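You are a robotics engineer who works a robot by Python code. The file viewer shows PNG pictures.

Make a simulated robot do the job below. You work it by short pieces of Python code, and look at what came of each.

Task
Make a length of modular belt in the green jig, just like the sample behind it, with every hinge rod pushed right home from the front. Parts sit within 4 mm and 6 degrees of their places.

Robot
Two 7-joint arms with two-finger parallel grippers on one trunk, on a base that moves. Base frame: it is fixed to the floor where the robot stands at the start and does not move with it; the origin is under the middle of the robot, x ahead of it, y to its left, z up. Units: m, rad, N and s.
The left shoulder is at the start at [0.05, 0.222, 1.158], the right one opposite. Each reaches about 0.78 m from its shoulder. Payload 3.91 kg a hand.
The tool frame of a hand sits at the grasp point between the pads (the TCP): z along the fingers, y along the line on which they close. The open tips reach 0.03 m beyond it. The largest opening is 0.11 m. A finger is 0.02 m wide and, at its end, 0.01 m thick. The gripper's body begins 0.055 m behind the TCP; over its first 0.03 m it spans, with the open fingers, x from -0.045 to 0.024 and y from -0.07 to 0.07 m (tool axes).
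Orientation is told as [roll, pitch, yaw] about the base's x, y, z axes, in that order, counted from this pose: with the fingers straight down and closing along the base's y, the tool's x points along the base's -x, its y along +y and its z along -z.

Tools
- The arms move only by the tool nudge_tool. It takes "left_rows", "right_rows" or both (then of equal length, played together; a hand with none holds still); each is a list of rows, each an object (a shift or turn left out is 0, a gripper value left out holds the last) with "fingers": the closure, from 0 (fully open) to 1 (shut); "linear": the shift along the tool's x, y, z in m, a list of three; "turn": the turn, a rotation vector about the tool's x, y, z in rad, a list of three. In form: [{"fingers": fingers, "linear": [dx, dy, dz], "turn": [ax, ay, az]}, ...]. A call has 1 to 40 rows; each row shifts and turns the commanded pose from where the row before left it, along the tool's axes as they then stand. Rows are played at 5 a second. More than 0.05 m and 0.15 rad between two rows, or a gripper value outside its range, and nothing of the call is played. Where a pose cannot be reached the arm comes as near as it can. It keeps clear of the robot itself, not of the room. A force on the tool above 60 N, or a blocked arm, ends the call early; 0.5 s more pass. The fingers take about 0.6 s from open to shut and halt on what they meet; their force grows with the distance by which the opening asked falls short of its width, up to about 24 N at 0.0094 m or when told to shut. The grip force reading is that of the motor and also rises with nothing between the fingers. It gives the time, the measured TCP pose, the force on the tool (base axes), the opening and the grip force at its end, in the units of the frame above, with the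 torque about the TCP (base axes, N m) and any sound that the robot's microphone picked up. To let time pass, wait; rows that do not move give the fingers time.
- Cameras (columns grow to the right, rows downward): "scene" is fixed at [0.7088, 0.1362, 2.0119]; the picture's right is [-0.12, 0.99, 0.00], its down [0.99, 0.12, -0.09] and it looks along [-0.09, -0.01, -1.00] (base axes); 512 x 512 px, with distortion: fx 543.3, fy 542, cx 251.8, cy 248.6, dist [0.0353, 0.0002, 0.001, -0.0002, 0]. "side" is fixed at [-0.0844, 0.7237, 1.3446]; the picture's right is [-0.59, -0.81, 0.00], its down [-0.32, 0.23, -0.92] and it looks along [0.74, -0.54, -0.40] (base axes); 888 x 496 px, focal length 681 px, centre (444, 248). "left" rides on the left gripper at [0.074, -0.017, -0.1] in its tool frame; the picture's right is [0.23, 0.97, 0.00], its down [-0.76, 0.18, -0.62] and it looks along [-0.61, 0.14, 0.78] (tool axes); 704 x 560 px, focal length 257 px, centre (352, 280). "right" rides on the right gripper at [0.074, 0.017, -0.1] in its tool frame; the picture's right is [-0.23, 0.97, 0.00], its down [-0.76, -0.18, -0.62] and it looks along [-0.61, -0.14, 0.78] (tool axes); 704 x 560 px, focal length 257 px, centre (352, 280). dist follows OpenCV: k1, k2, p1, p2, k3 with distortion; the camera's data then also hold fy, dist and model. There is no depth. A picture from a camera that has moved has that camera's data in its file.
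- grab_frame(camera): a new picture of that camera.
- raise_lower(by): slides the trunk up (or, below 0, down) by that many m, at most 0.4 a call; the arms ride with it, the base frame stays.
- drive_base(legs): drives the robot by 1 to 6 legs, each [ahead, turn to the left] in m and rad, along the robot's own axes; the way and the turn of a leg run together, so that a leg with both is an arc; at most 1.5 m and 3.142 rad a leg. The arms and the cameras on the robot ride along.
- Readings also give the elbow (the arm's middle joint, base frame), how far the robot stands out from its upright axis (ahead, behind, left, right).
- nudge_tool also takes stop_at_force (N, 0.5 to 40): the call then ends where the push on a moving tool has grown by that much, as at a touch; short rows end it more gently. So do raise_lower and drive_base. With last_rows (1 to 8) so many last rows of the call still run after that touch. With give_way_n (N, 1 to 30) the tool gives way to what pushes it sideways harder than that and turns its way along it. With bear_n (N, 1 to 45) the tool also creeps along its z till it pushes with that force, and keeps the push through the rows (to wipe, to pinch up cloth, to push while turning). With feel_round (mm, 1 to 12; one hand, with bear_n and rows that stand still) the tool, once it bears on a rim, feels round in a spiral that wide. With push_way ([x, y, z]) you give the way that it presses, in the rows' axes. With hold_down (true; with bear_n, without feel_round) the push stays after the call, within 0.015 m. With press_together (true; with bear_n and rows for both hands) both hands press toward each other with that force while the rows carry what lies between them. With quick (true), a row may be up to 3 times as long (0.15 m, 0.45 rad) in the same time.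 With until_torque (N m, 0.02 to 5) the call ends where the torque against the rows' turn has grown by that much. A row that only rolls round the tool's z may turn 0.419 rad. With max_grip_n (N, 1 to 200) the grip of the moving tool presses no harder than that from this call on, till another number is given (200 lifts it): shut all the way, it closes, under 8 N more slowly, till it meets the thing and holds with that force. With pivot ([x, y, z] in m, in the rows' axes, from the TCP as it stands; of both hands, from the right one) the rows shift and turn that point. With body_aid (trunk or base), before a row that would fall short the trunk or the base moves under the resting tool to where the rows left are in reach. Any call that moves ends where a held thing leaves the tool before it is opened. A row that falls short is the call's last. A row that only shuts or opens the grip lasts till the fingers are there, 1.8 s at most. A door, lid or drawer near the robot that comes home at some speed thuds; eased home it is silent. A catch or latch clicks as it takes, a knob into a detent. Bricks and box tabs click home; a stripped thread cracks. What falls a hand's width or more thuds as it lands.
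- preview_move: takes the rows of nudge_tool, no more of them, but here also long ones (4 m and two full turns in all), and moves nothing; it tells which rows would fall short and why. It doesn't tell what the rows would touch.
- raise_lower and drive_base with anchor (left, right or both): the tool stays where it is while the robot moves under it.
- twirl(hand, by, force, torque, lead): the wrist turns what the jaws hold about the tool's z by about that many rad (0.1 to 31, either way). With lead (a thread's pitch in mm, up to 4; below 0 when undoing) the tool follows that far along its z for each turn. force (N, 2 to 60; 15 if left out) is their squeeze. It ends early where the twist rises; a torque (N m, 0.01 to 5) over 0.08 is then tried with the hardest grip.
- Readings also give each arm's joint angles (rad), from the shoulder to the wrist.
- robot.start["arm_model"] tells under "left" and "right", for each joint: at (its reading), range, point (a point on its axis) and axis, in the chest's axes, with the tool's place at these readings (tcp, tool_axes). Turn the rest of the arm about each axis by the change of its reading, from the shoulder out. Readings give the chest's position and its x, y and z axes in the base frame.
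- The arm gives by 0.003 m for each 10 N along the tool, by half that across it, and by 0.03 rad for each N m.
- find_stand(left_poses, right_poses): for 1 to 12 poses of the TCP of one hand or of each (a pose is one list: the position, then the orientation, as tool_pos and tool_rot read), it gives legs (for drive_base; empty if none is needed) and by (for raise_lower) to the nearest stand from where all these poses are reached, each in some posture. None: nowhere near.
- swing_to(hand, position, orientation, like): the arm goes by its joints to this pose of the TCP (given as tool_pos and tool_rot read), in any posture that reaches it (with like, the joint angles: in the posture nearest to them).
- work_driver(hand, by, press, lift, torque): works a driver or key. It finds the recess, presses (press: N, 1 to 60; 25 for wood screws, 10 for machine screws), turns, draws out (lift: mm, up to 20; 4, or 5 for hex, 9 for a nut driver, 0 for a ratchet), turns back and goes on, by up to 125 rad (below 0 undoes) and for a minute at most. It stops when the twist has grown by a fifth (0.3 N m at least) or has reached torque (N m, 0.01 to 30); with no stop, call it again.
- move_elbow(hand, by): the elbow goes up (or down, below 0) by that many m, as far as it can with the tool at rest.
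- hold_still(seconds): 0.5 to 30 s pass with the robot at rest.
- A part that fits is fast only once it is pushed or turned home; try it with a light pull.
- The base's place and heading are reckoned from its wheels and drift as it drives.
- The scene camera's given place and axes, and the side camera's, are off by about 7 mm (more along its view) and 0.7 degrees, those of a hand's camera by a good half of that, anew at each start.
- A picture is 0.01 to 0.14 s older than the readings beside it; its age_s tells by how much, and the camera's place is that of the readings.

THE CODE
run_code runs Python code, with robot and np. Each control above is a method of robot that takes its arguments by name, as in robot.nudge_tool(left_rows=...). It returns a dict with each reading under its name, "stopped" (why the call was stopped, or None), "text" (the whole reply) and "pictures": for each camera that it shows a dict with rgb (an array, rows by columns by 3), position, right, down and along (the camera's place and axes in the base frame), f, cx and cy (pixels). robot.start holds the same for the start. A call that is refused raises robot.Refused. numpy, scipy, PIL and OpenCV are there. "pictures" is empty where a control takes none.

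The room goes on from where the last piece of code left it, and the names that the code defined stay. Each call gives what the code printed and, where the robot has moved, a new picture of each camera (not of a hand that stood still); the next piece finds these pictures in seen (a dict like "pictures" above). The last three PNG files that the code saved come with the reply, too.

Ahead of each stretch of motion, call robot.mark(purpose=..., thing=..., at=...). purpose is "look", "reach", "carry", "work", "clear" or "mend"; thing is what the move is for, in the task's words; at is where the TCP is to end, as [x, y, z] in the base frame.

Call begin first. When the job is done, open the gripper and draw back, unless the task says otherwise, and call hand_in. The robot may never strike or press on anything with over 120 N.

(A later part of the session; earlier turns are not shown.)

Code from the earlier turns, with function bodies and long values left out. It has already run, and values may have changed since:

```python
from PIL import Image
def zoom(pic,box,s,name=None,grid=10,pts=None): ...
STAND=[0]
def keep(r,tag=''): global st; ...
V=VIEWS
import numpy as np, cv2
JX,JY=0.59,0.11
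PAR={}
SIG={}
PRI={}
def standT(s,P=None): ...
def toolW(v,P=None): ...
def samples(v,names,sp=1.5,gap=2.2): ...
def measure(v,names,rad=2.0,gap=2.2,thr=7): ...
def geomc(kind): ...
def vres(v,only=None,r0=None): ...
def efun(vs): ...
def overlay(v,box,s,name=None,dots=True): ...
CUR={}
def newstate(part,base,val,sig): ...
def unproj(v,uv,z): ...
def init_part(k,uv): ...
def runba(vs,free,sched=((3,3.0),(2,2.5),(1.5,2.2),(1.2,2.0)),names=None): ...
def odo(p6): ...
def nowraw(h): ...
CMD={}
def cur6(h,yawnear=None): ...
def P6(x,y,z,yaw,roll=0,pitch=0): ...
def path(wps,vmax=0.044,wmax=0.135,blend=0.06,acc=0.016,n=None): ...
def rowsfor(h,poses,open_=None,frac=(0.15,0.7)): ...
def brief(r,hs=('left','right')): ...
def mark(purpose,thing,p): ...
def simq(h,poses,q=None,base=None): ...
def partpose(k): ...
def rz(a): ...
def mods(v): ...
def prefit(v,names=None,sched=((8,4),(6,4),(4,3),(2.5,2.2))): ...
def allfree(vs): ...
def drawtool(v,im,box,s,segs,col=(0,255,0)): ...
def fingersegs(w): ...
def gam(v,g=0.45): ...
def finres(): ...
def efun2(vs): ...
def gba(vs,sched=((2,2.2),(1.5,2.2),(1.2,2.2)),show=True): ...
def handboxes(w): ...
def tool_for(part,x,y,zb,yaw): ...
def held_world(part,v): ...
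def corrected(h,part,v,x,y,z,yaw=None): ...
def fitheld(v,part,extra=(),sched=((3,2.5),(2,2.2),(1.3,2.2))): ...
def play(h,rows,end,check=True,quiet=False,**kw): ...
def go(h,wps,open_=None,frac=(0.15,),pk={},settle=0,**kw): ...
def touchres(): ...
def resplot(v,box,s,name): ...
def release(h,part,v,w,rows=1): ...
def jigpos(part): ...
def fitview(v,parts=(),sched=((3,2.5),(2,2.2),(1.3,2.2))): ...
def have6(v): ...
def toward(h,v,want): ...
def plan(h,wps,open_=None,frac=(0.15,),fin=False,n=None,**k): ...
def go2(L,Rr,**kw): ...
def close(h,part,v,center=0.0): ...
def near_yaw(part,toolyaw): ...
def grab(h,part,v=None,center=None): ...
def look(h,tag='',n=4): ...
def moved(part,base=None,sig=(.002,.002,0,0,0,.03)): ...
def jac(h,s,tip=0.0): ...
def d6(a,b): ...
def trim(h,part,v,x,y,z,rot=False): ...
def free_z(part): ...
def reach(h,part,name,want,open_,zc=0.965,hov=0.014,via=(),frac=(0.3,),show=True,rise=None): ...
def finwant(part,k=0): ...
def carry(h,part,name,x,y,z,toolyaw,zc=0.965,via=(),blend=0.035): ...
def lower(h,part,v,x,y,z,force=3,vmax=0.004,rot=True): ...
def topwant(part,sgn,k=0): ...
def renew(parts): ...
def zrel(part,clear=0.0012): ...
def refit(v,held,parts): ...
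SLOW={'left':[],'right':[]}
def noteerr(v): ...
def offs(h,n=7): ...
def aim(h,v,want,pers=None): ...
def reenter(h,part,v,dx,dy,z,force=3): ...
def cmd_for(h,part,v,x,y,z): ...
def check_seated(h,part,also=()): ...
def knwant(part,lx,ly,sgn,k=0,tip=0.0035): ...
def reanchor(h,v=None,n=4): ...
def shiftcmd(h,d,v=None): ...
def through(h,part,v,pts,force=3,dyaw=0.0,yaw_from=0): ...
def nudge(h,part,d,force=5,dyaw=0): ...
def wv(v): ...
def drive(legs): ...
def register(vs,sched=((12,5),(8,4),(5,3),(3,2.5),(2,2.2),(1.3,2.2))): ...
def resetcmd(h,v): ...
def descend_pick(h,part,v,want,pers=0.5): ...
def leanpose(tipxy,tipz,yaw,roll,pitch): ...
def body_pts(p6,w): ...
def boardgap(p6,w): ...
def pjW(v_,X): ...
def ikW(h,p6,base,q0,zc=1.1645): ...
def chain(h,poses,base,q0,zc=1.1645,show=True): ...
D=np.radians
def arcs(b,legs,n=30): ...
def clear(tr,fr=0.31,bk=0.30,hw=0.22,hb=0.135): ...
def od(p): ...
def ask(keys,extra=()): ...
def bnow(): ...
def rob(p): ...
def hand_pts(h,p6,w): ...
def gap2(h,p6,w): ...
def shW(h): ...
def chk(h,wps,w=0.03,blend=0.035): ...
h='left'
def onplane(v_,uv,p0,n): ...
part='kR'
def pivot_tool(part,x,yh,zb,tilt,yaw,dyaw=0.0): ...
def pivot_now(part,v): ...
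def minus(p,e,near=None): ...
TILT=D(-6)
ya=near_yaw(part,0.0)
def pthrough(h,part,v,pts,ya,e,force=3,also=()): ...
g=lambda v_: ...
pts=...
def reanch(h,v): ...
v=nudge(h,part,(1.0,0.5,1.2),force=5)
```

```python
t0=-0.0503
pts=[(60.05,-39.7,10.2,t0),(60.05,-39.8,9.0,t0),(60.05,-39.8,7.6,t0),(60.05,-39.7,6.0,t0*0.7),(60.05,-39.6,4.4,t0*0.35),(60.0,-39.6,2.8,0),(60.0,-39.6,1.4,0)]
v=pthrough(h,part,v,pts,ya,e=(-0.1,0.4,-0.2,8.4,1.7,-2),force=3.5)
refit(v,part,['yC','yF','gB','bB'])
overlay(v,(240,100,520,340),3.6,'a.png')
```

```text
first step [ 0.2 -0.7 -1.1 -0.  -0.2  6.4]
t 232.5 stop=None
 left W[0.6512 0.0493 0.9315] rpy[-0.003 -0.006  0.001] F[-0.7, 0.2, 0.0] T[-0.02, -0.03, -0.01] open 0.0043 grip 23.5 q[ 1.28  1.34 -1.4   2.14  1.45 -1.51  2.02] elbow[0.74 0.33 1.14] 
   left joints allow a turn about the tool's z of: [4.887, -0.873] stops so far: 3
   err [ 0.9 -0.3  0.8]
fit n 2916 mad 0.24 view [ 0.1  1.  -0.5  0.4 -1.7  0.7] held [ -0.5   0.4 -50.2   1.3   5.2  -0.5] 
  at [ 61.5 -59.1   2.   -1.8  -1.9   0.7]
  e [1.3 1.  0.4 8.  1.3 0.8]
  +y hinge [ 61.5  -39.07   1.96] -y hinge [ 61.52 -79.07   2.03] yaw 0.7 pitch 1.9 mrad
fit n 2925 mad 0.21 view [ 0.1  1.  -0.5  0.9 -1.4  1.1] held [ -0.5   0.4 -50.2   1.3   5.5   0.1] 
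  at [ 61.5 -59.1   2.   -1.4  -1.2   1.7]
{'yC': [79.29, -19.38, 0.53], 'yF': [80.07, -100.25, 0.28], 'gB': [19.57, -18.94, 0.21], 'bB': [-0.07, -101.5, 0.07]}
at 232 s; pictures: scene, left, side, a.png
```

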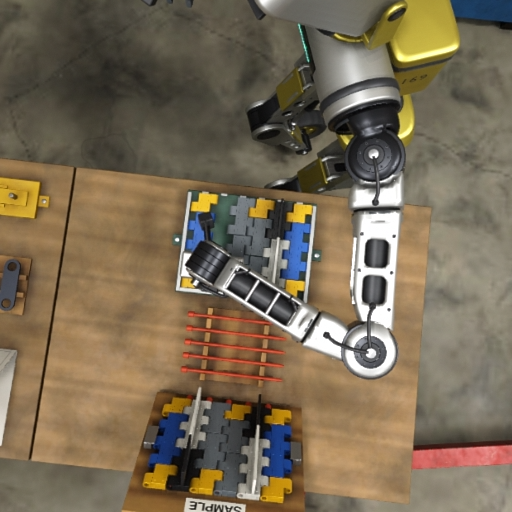

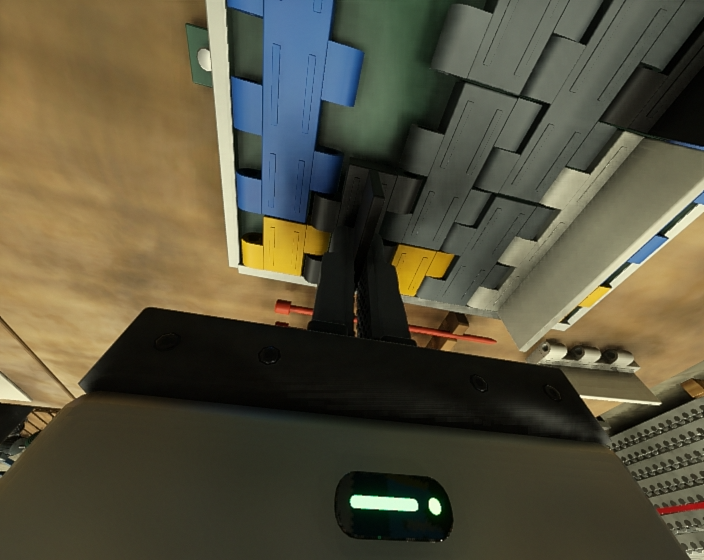

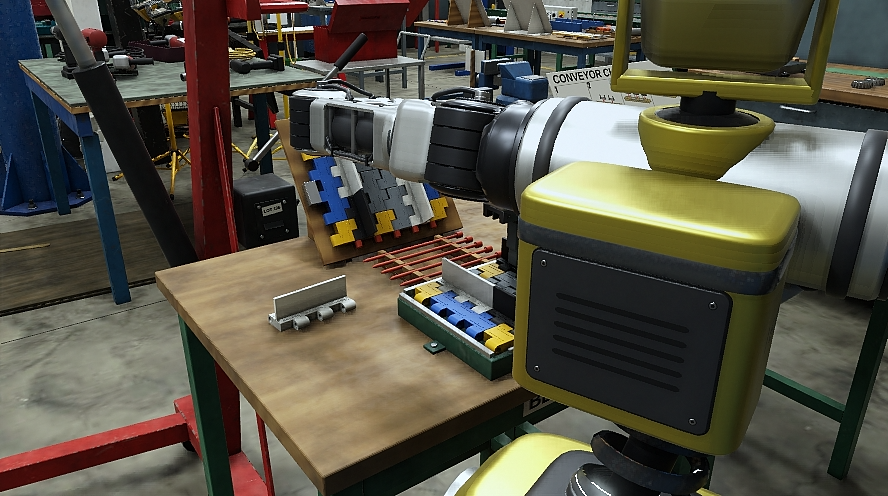

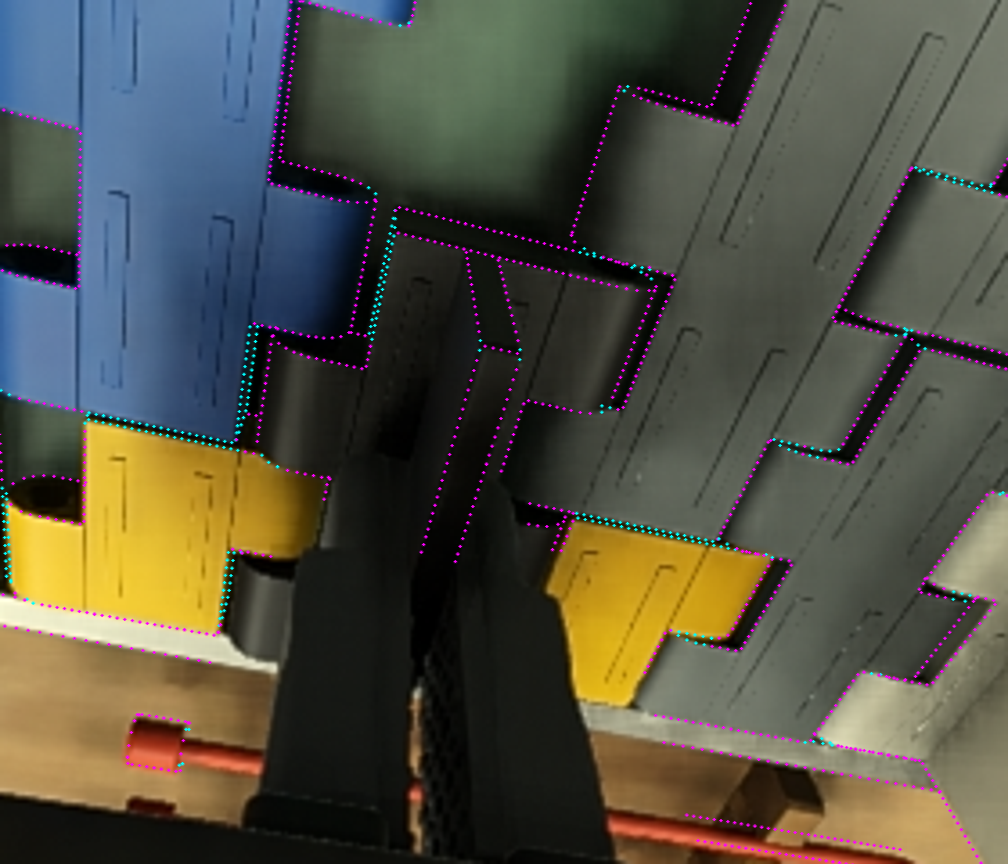

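```python
mark('clear','black module',cur6(h))
release(h,part,v,0.024)
PAR[CUR[part]][0]=JX+0.0605; PRI[CUR[part]][0]=JX+0.0605
v=check_seated(h,part,['yC','yF','gB','bB'])
overlay(v,(240,100,520,340),3.6,'a.png')
```

```text
t 232.8 stop=None
 left W[0.6514 0.0494 0.9314] rpy[-0.003 -0.006  0.001] F[-0.1, 0.9, 0.5] T[0.02, 0.01, 0.02] open 0.0243 grip 0.1 q[ 1.28  1.34 -1.4   2.14  1.45 -1.51  2.02] elbow[0.74 0.33 1.14] 
   left joints allow a turn about the tool's z of: [4.887, -0.873] stops so far: 3
fit n 2977 mad 0.24 view [ 0.1  1.  -0.6  1.6 -1.   1.3]
   kR [ 60.61 -59.36   0.     0.     0.     0.44] sd [0.04 0.04 0.   0.   0.   1.17] n 361
fit n 2957 mad 0.21 view [ 0.1  1.  -0.5  1.1 -1.1  1.2]
   kR [ 60.4  -59.37  -0.    -0.     0.66   0.52] sd [0.11 0.09 0.23 2.11 2.32 1.25] n 358
fit n 2969 mad 0.21 view [ 0.1  1.  -0.4  0.7 -1.2  1. ]
   kR [ 60.56 -59.4    0.     0.     0.     0.49] sd [0.05 0.05 0.   0.   0.   1.23] n 372
   yC [ 79.66 -19.29   0.     0.     0.     0.75] sd [ 0.27  0.16  0.    0.    0.   11.96] n 23
   yF [  80.06 -100.34    0.      0.      0.      0.63] sd [0.12 0.09 0.   0.   0.   5.37] n 74
   gB [ 19.58 -18.96   0.     0.     0.     0.2 ] sd [0.04 0.04 0.   0.   0.   1.08] n 310
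   bB [  -0.07 -101.5     0.      0.      0.      0.06] sd [0.04 0.04 0.   0.   0.   0.72] n 519
at 233 s; pictures: scene, left, side, a.png
```

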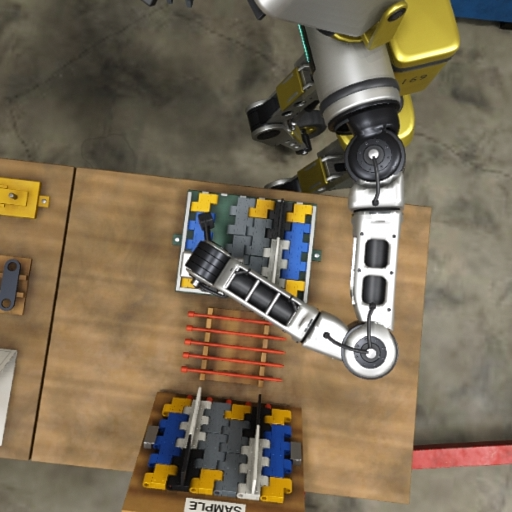

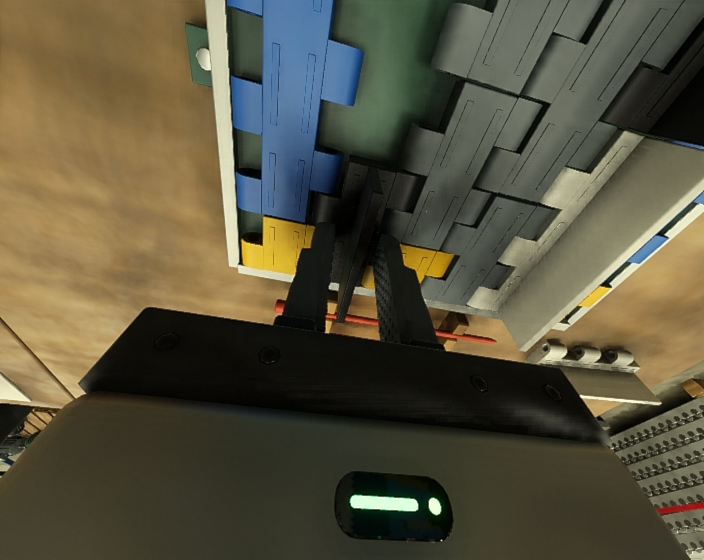

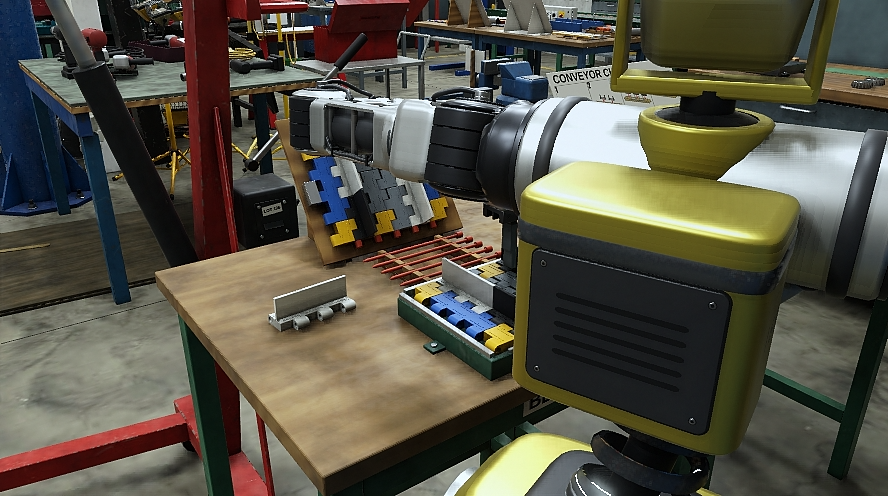

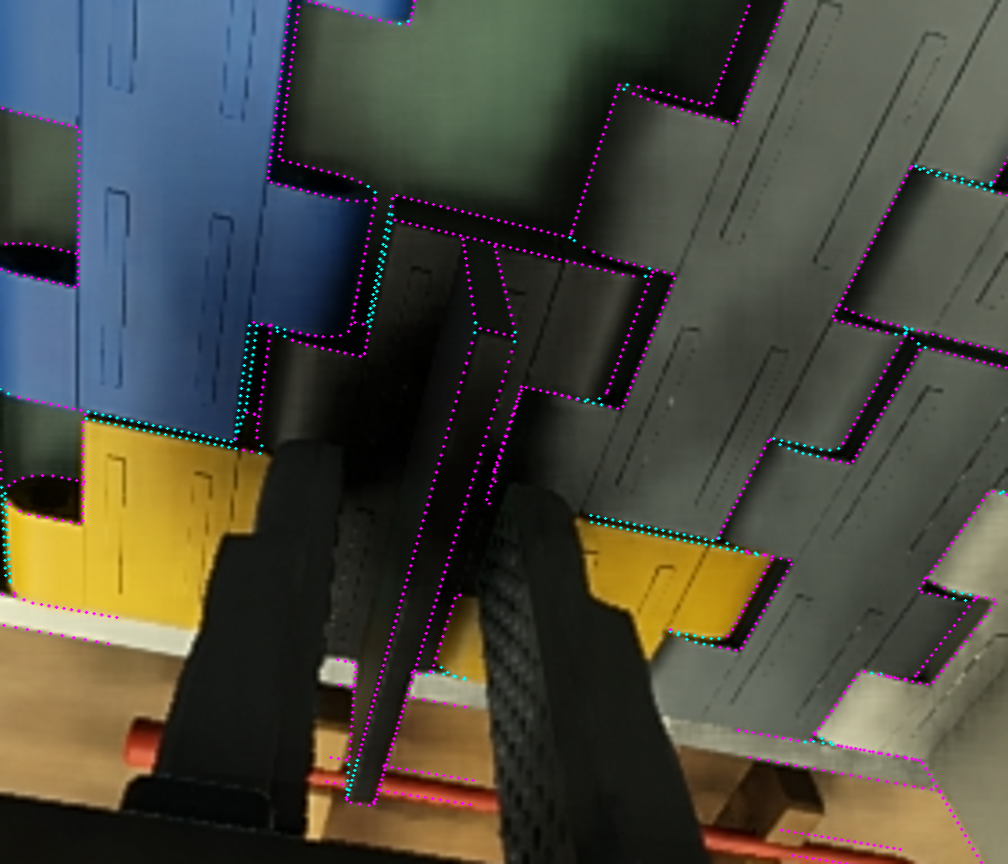

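```python
part='wB'; want=finwant(part); print(want)
c0=cur6(h,0); up=c0.copy(); up[2]=0.98
via1=P6(0.745,0.20,0.98,D(-45)); ov=want.copy(); ov[2]=0.965; hv=want.copy(); hv[2]+=0.036
chk(h,[up,via1,ov,hv],0.03)
mark('reach','white module',want)
r=go(h,[up,via1,ov,hv],pk=dict(blend=0.03,fin=True))
v=look(h,'hover '+part); print(prefit(v,sched=((8,4),(5,3),(3,2.5))))
fitview(v,['wB']); print('e',(noteerr(v)*1000).round(1))
overlay(v,(100,0,600,360),2.2,'a.png')
```

```text
[ 0.7731  0.3486  0.8982  0.      0.     -1.4986]
rows 15 wd 0.290..0.314 board gap 0.121
t 236.7 stop=None
 left W[0.7733 0.3495 0.9369] rpy[-0.004  0.006 -1.498] F[0.1, 0.7, 0.1] T[-0.01, -0.01, 0.01] open 0.0243 grip 0.0 q[ 1.4   2.39 -1.66  2.13  1.57 -1.33 -0.55] elbow[0.58 0.57 1.2 ] 
   left joints allow a turn about the tool's z of: [2.443, -3.491] stops so far: 3
   err [0.1 0.9 2.7]
[ 0.     -0.0003 -0.001   0.0121 -0.0021 -0.0016]
fit n 868 mad 0.19 view [ 0.1  2.1 -1.1  0.8 -0.6 -0.8]
   wB [183.1  240.36   0.     0.     0.   -85.87] sd [0.18 0.21 0.   0.   0.   1.03] n 609
e [ 1.   2.7  1.7  6.5  3.9 -0.6]
at 237 s; pictures: scene, left, side, a.png
```

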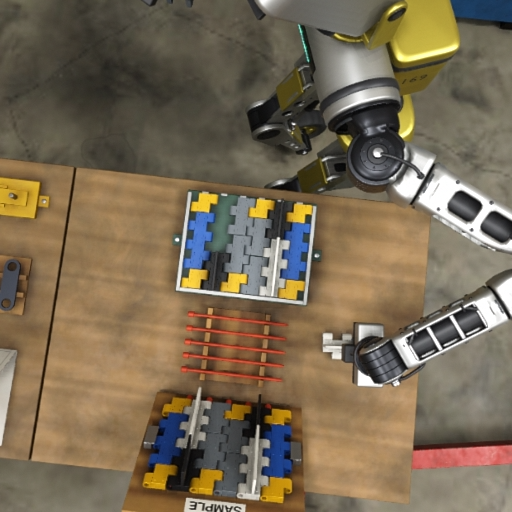

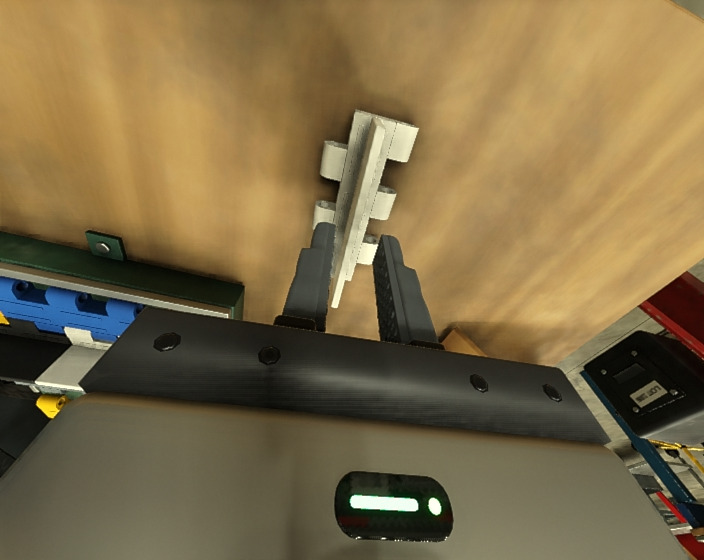

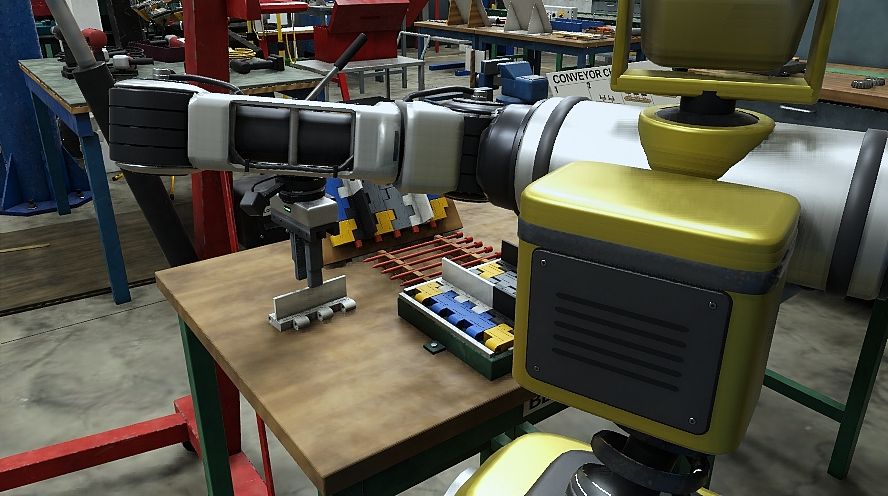

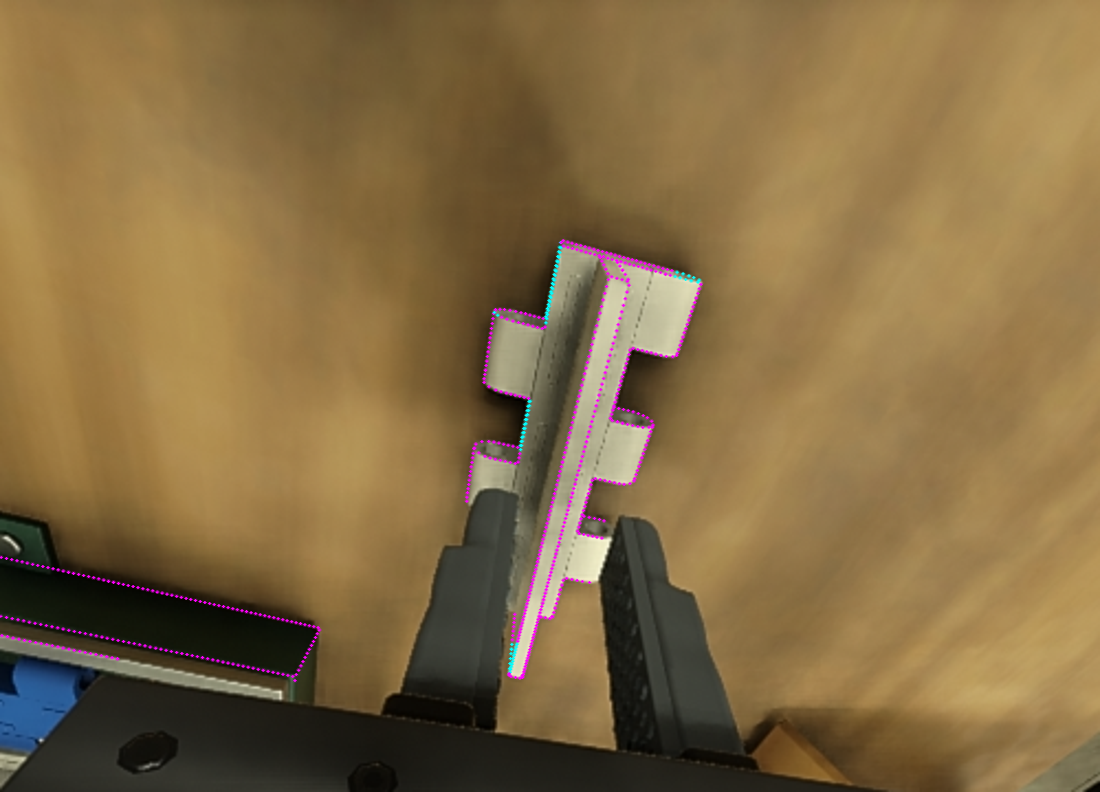

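```python
want=finwant(part)
SLOW[h]=[(0,np.array([0.3,2.0,0.3,0,0,0])/1000)]*2
v=descend_pick(h,part,v,want)
d=have6(v)-want; assert abs(d[:3]).max()<0.003
r=keep(robot.nudge_tool(left_rows=[dict(fingers=1.0)])); brief(r,[h]); assert 0.002<r[h+'_opening']<0.007
moved(part)
v2=look(h,'gripped '+part); PAR['view%d'%v2['i']][:]=PAR['view%d'%v['i']]; fitview(v2,[part])
n=grab(h,part,v2,center=0.0); print('held',(PAR[n]*1000).round(1))
SIG[n][:]=[.001,.0005,.001,.005,.005,.01]
v3=look(h,'gripped2 '+part); fitheld(v3,part)
overlay(v3,(240,60,520,340),3.4,'a.png')
```

```text
corr [ -0.7  -0.6 -37.    1.7  -3.4   0.5]
t 238.6 stop=None
 left W[0.7731 0.3484 0.8998] rpy[-0.004  0.006 -1.498] F[0.6, 0.2, -0.6] T[0.0, 0.03, -0.01] open 0.0243 grip 0.1 q[ 1.43  2.35 -1.81  2.1   1.48 -1.24 -0.52] elbow[0.59 0.57 1.18] 
   left joints allow a turn about the tool's z of: [2.443, -3.491] stops so far: 3
   err [0.7 0.4 2.6]
fit n 600 mad 0.21 view [ 0.   1.2 -0.9  1.6 -1.  -0.6]
   wB [182.33 240.64   0.     0.     0.   -85.89] sd [0.5  0.27 0.   0.   0.   1.15] n 540
tool-want [ 0.  -0.9  0.5 -3.   7.3 -0.1] e [ 0.7  1.4  1.5 10.3  5.4 -0.7]
t 239.6 stop=None
 left W[0.7733 0.3484 0.8997] rpy[-0.002  0.006 -1.498] F[0.4, 0.1, -0.7] T[0.02, -0.03, -0.02] open 0.0045 grip 24.1 q[ 1.43  2.35 -1.81  2.1   1.48 -1.24 -0.52] elbow[0.59 0.57 1.18] 
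   left joints allow a turn about the tool's z of: [2.443, -3.491] stops so far: 3
fit n 534 mad 0.17 view [-0.1  1.8 -0.7  0.1 -0.3 -0.9]
   wB [183.46 240.08   0.     0.     0.   -85.77] sd [0.49 0.26 0.   0.   0.   1.35] n 475
held [  0.2   0.  -50.    2.1  -5.9   0. ]
fit n 549 mad 0.16 view [ 0.  -0.8  0.9 -0.5  0.1  0.1] held [  0.2   0.4 -50.3   3.2  -0.5   2.7] 
  at [  183.6   237.5   -28.8     0.8     4.8 -1495.4]
at 240 s; pictures: scene, left, side, a.png
```

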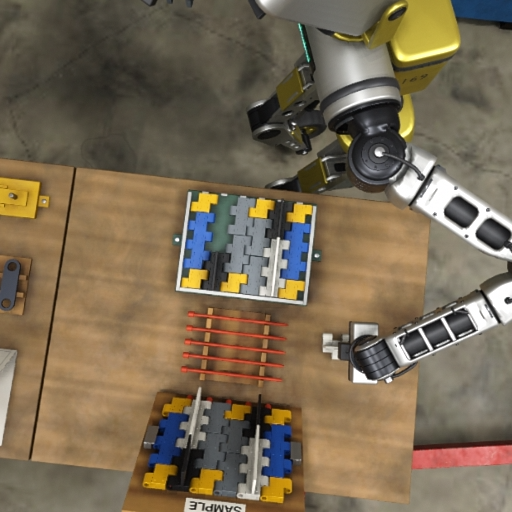

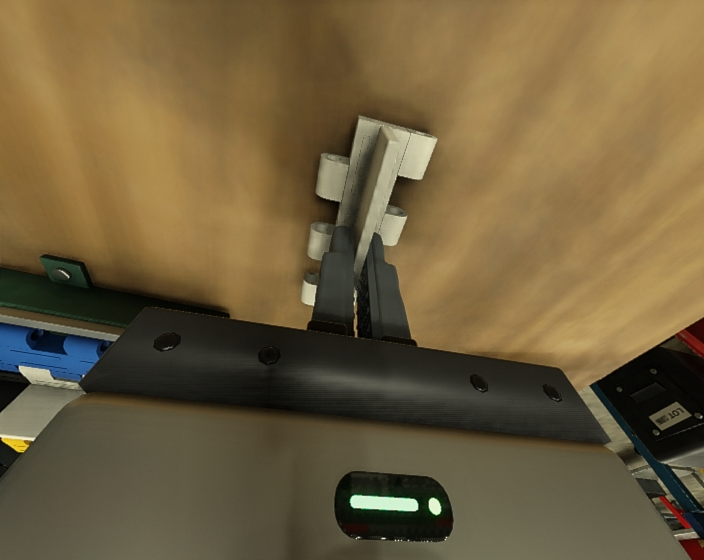

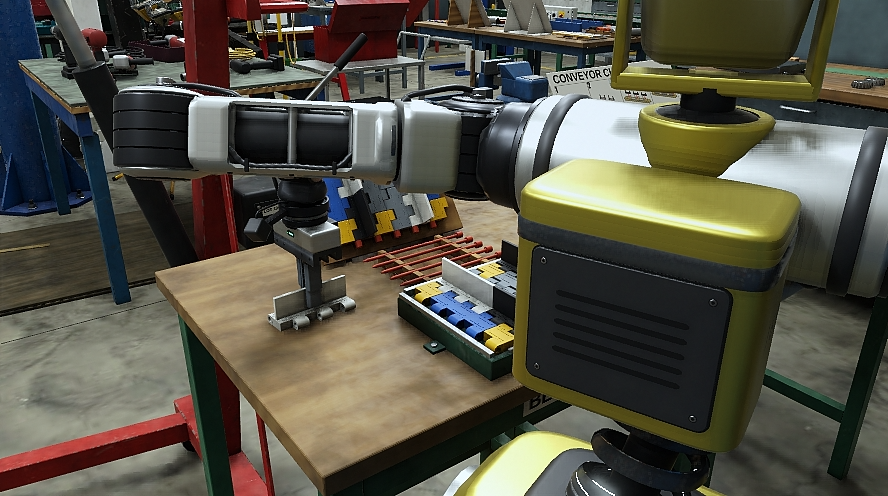

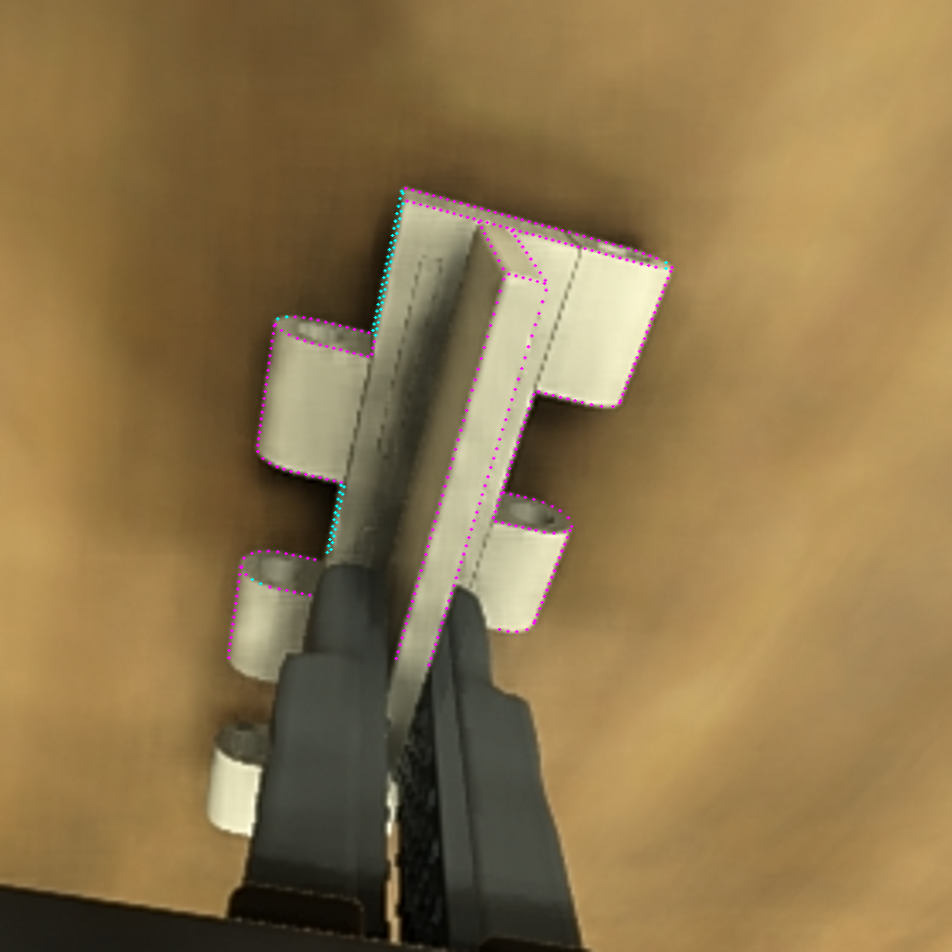

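```python
TILT=D(-4.5); ya=near_yaw(part,0.0)
tg=minus(pivot_tool(part,-44.5,-40.2,18.5,TILT,ya),np.array([-0.8,0.2,0.4,0,-1,2])/1000,0); print(ya,tg)
c0=cur6(h,-1.4); up=c0.copy(); up[2]=0.985; ov=tg.copy(); ov[2]=1.0
via1=P6(0.71,0.16,1.0,D(-45),D(-2))
chk(h,[up,via1,ov,tg],0.02,blend=0.028)
mark('carry','white module',pivot_tool(part,-40,-39.5,1,0,ya))
r=go(h,[up,via1,ov,tg],pk=dict(blend=0.028,fin=True))
SIG[n][:]=[.0005,.0005,.0005,.005,.005,.01]; PRI[n][:]=PAR[n]
v=look(h,'hover slot '+part); prefit(v,[k for k in mods(v) if k!=CUR[part]],sched=((5,3),(3,2.5))); fitheld(v,part); print('  e',(noteerr(v)*1000).round(1))
refit(v,part,['gA','gB','bB','yD']); pivot_now(part,v)
overlay(v,(100,0,600,360),2.2,'a.png')
```

```text
0.0 [ 0.5462  0.0528  0.9487 -0.0818  0.0013 -0.0048]
rows 16 wd 0.244..0.317 board gap 0.113
t 243.9 stop=None
 left W[0.5485 0.0537 0.9488] rpy[-0.077  0.    -0.008] F[0.4, 0.9, 0.2] T[0.04, 0.03, 0.0] open 0.0045 grip 23.6 q[ 1.25  1.16 -1.3   2.41  1.41 -1.59  2.43] elbow[0.74 0.28 1.12] 
   left joints allow a turn about the tool's z of: [5.411, -0.524] stops so far: 3
   err [2.3 0.9 0.1]
fit n 2576 mad 0.29 view [-1.1  0.5 -0.1  3.5  2.7  2.5] held [  0.2   0.3 -50.2   1.2   1.9   2.6] 
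  at [-42.8 -59.3  19.3 -72.5   5.7  -3.3]
  e [ 1.1  1.3 -0.5  8.1  2.3 -1. ]
fit n 2600 mad 0.24 view [-1.3  1.  -0.7  4.5  2.   0.6] held [  0.2   0.3 -50.2   1.3   2.7   3.4] 
  at [-42.9 -58.7  18.7 -71.4   5.8  -4.5]
{'gA': [-60.7, -18.65, -0.43], 'gB': [19.13, -18.36, 0.24], 'bB': [-0.91, -100.64, -0.35], 'yD': [-80.39, -99.22, -0.0]}
  +y hinge [-42.82 -38.31  17.22] -y hinge [-42.98 -78.21  20.08] yaw -4.5 pitch -5.8 mrad
at 244 s; pictures: scene, left, side, a.png
```

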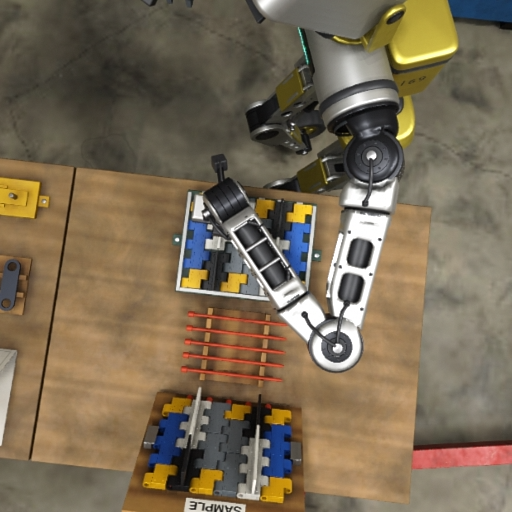

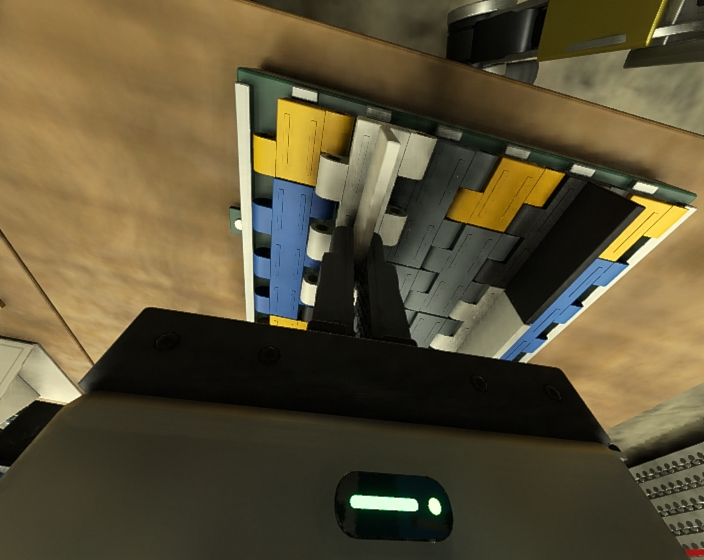

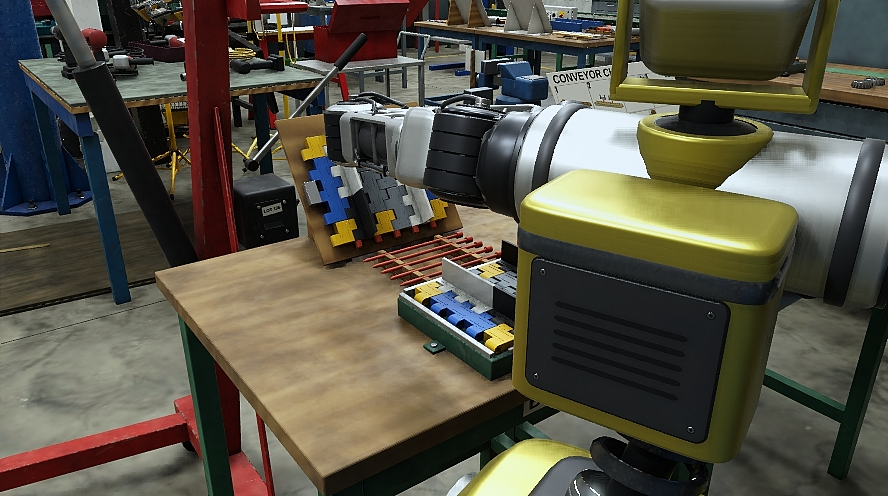

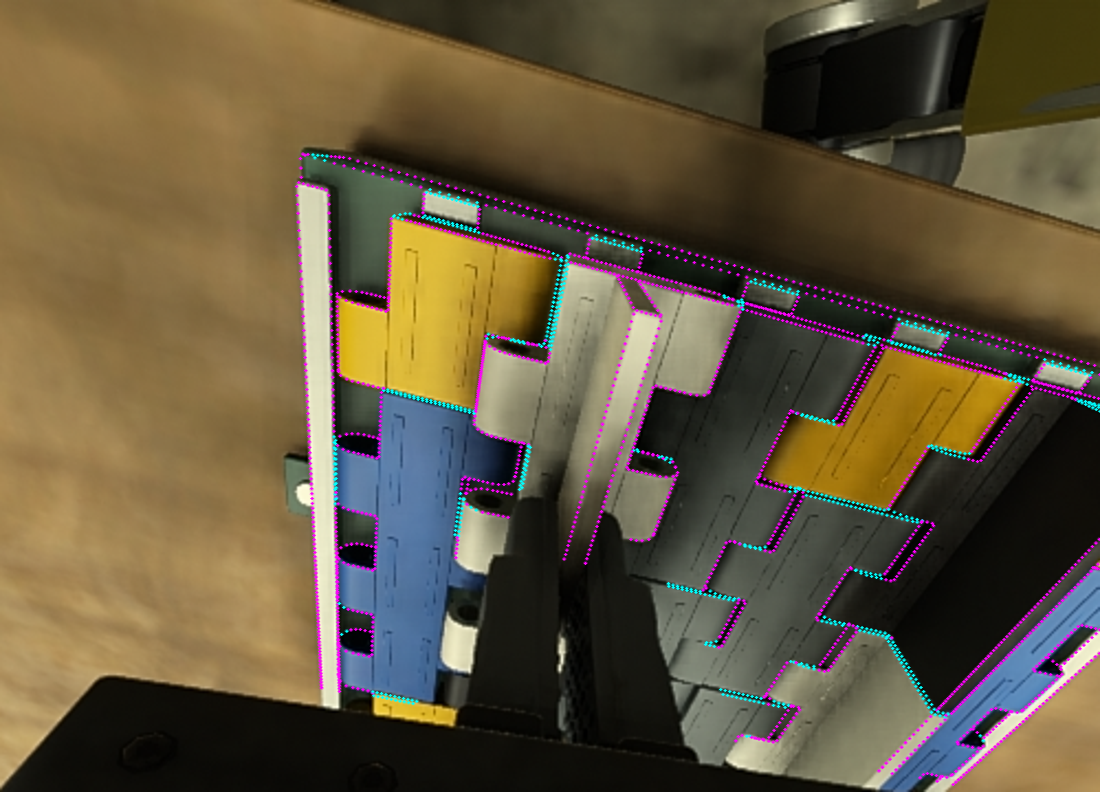

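```python
e=d6(v['cmd'],have6(v))*1000; print(e.round(1))
ER=(e[3],e[4]-2,e[5]+2)
v=pthrough(h,part,v,[(-41.2,-39.3,16.3,TILT),(-40.55,-39.3,15.3,TILT),(-40.55,-39.3,14.8,TILT)],ya,e=(-0.2,1.4,-0.4,*ER),also=['gA','yD'])
```

```text
[ 0.9  1.7 -1.   9.1  1.6 -2.9]
first step [ 2.5 -0.3 -1.4 -7.1 -3.8  2.6]
t 244.7 stop=None
 left W[0.5502 0.0533 0.9455] rpy[-0.077  0.    -0.008] F[-0.2, -0.2, -0.9] T[-0.01, 0.03, -0.04] open 0.0045 grip 23.8 q[ 1.24  1.17 -1.3   2.4   1.4  -1.59  2.42] elbow[0.75 0.28 1.12] 
   left joints allow a turn about the tool's z of: [5.411, -0.524] stops so far: 3
   err [ 0.8  0.8 -0.2]
fit n 2653 mad 0.27 view [-0.6  0.5 -1.   4.3  1.  -0.5] held [  0.1   0.3 -50.2   1.2   2.8   2.8] 
  at [-40.6 -59.4  16.2 -72.1   5.   -6.1]
  e [ 0.1  1.5 -0.6 15.6  4.4 -6.5]
fit n 2644 mad 0.27 view [-0.6  0.5 -1.   4.3  0.9 -0.5] held [  0.1   0.3 -50.2   1.1   2.7   2.8] 
  at [-40.6 -59.4  16.2 -72.2   4.8  -6. ]
{'gA': [-60.65, -18.63, -0.51], 'yD': [-80.39, -99.16, 0.06]}
  +y hinge [-40.42 -38.93  14.77] -y hinge [-40.65 -78.83  17.66] yaw -6.0 pitch -4.8 mrad
at 245 s; pictures: scene, side
```

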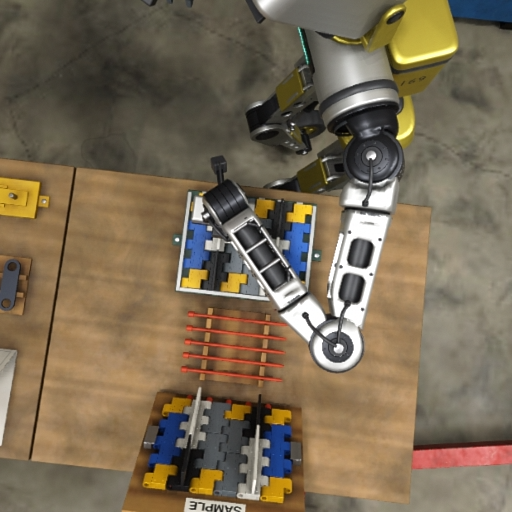

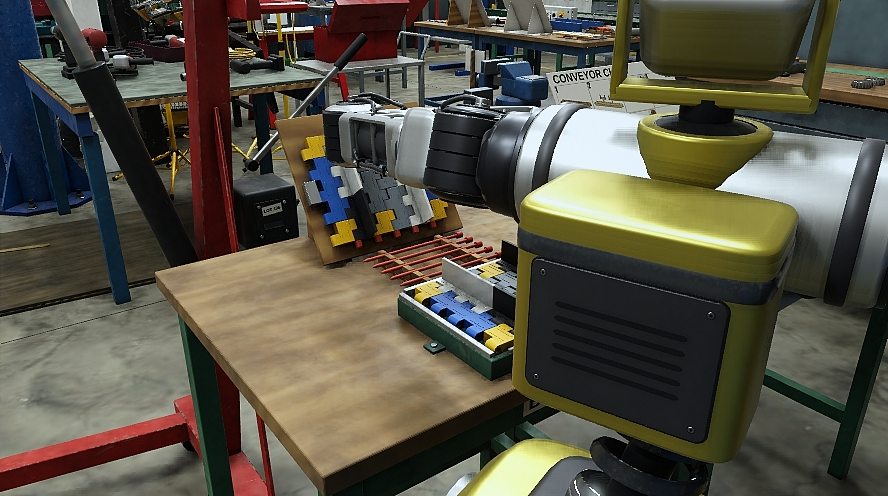

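```python
c=cur6(h); ps=[c+np.array([0,0,-dz/1000,0,0,0]) for dz in (1.0,2.1,3.3,4.5,5.8,7.2)]
rows,end=rowsfor(h,ps); r=play(h,rows,end,stop_at_force=3)
v=look(h,'low '+part); fitheld(v,part); print('  e',(d6(v['cmd'],have6(v))*1000).round(1)); pivot_now(part,v)
```

```text
t 246.2 stop=None
 left W[0.5505 0.0529 0.9389] rpy[-0.077  0.    -0.01 ] F[-0.5, -0.1, -1.1] T[-0.01, -0.02, 0.01] open 0.0045 grip 24.1 q[ 1.23  1.17 -1.31  2.4   1.38 -1.57  2.42] elbow[0.74 0.28 1.11] 
   left joints allow a turn about the tool's z of: [5.411, -0.524] stops so far: 3
   err [1.1 0.4 0.4]
fit n 2561 mad 0.28 view [-0.8  1.  -1.2  3.7  0.9  0.9] held [  0.1   0.2 -50.2   0.9   2.3   2.5] 
  at [-40.1 -59.4   9.3 -72.7   3.9  -7.1]
  e [ 0.5  1.6 -0.4 15.4  3.9 -7.2]
  +y hinge [-39.98 -38.92   7.78] -y hinge [-40.25 -78.81  10.69] yaw -7.1 pitch -3.9 mrad
at 246 s; pictures: scene, left, side
```

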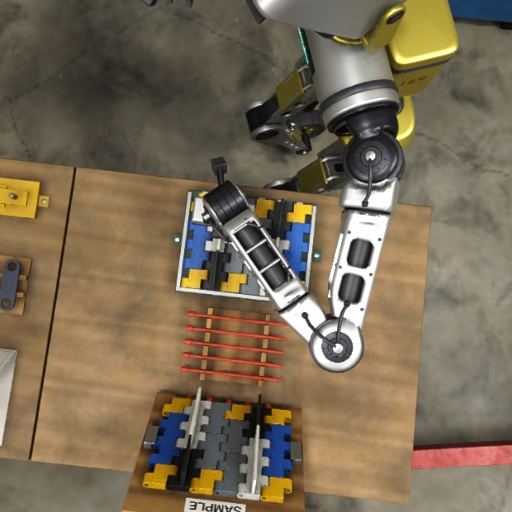

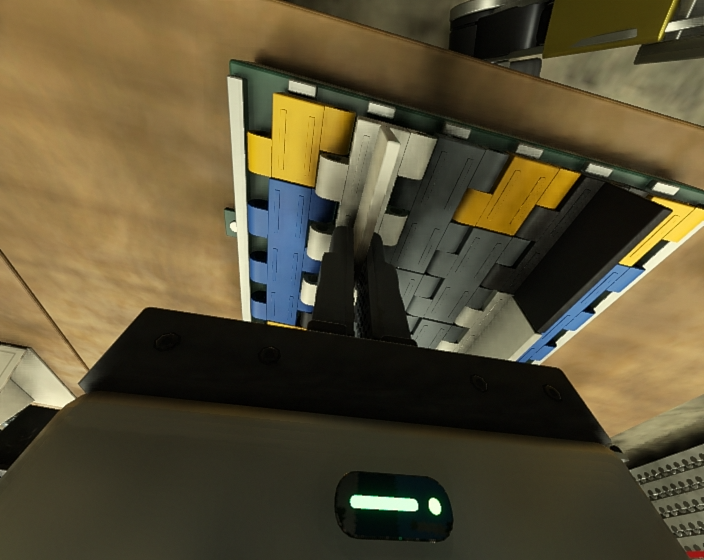

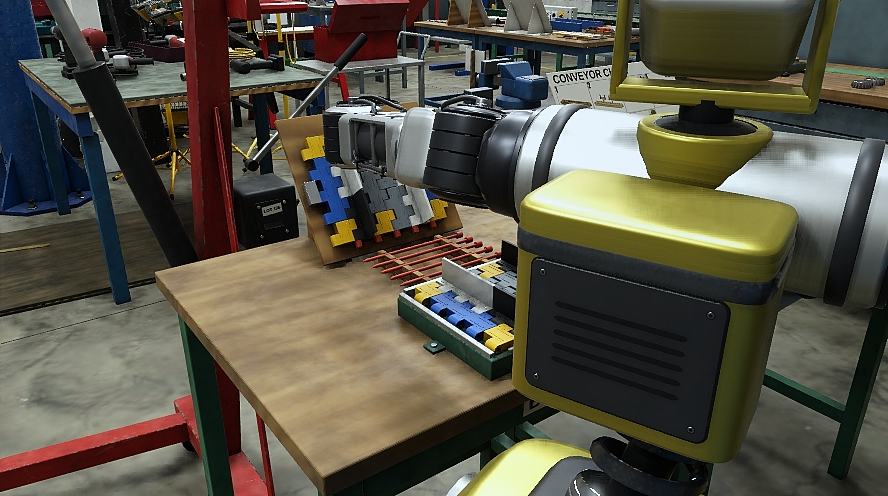

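```python
t0=-0.0727
pts=[(-40.3,-38.9,6.3,t0*0.8),(-40.3,-38.85,4.9,t0*0.55),(-40.3,-38.8,3.6,t0*0.3),(-40.3,-38.8,2.4,0),(-40.3,-38.8,1.4,0)]
v=pthrough(h,part,v,pts,ya,e=(0.5,1.5,-0.3,10,3.5,-7),force=3.5,also=['gA','yD','bB'])
overlay(v,(200,40,560,320),3,'a.png')
```

```text
first step [-0.4 -0.5 -1.8 19.9 -3.4  6.9]
t 247.5 stop=None
 left W[0.5485 0.0498 0.9309] rpy[-0.004 -0.007  0.005] F[-0.4, 0.2, 0.0] T[-0.01, -0.01, 0.02] open 0.0045 grip 23.7 q[ 1.23  1.11 -1.33  2.34  1.4  -1.63  2.43] elbow[0.74 0.26 1.11] 
   left joints allow a turn about the tool's z of: [5.411, -0.524] stops so far: 3
   err [-0.4  0.3  0.2]
fit n 2567 mad 0.25 view [-0.   1.2 -1.2  4.4  1.7  0. ] held [  0.2   0.2 -50.1  -0.7   1.7   3. ] 
  at [-40.9 -58.6   1.5  -0.1  -3.1   7.7]
  e [-0.3  1.6 -0.3 11.5  1.   0.2]
fit n 2537 mad 0.24 view [-0.   1.2 -1.1  4.   1.7  0. ] held [  0.2   0.2 -50.1  -0.6   1.7   3. ] 
  at [-41.  -58.6   1.5  -0.4  -3.    7.7]
{'gA': [-60.65, -18.51, -0.45], 'yD': [-80.4, -99.24, 0.19], 'bB': [-0.79, -100.64, -0.42]}
  +y hinge [-41.13 -38.61   1.51] -y hinge [-40.82 -78.61   1.53] yaw 7.7 pitch 3.0 mrad
at 248 s; pictures: scene, left, side, a.png
```

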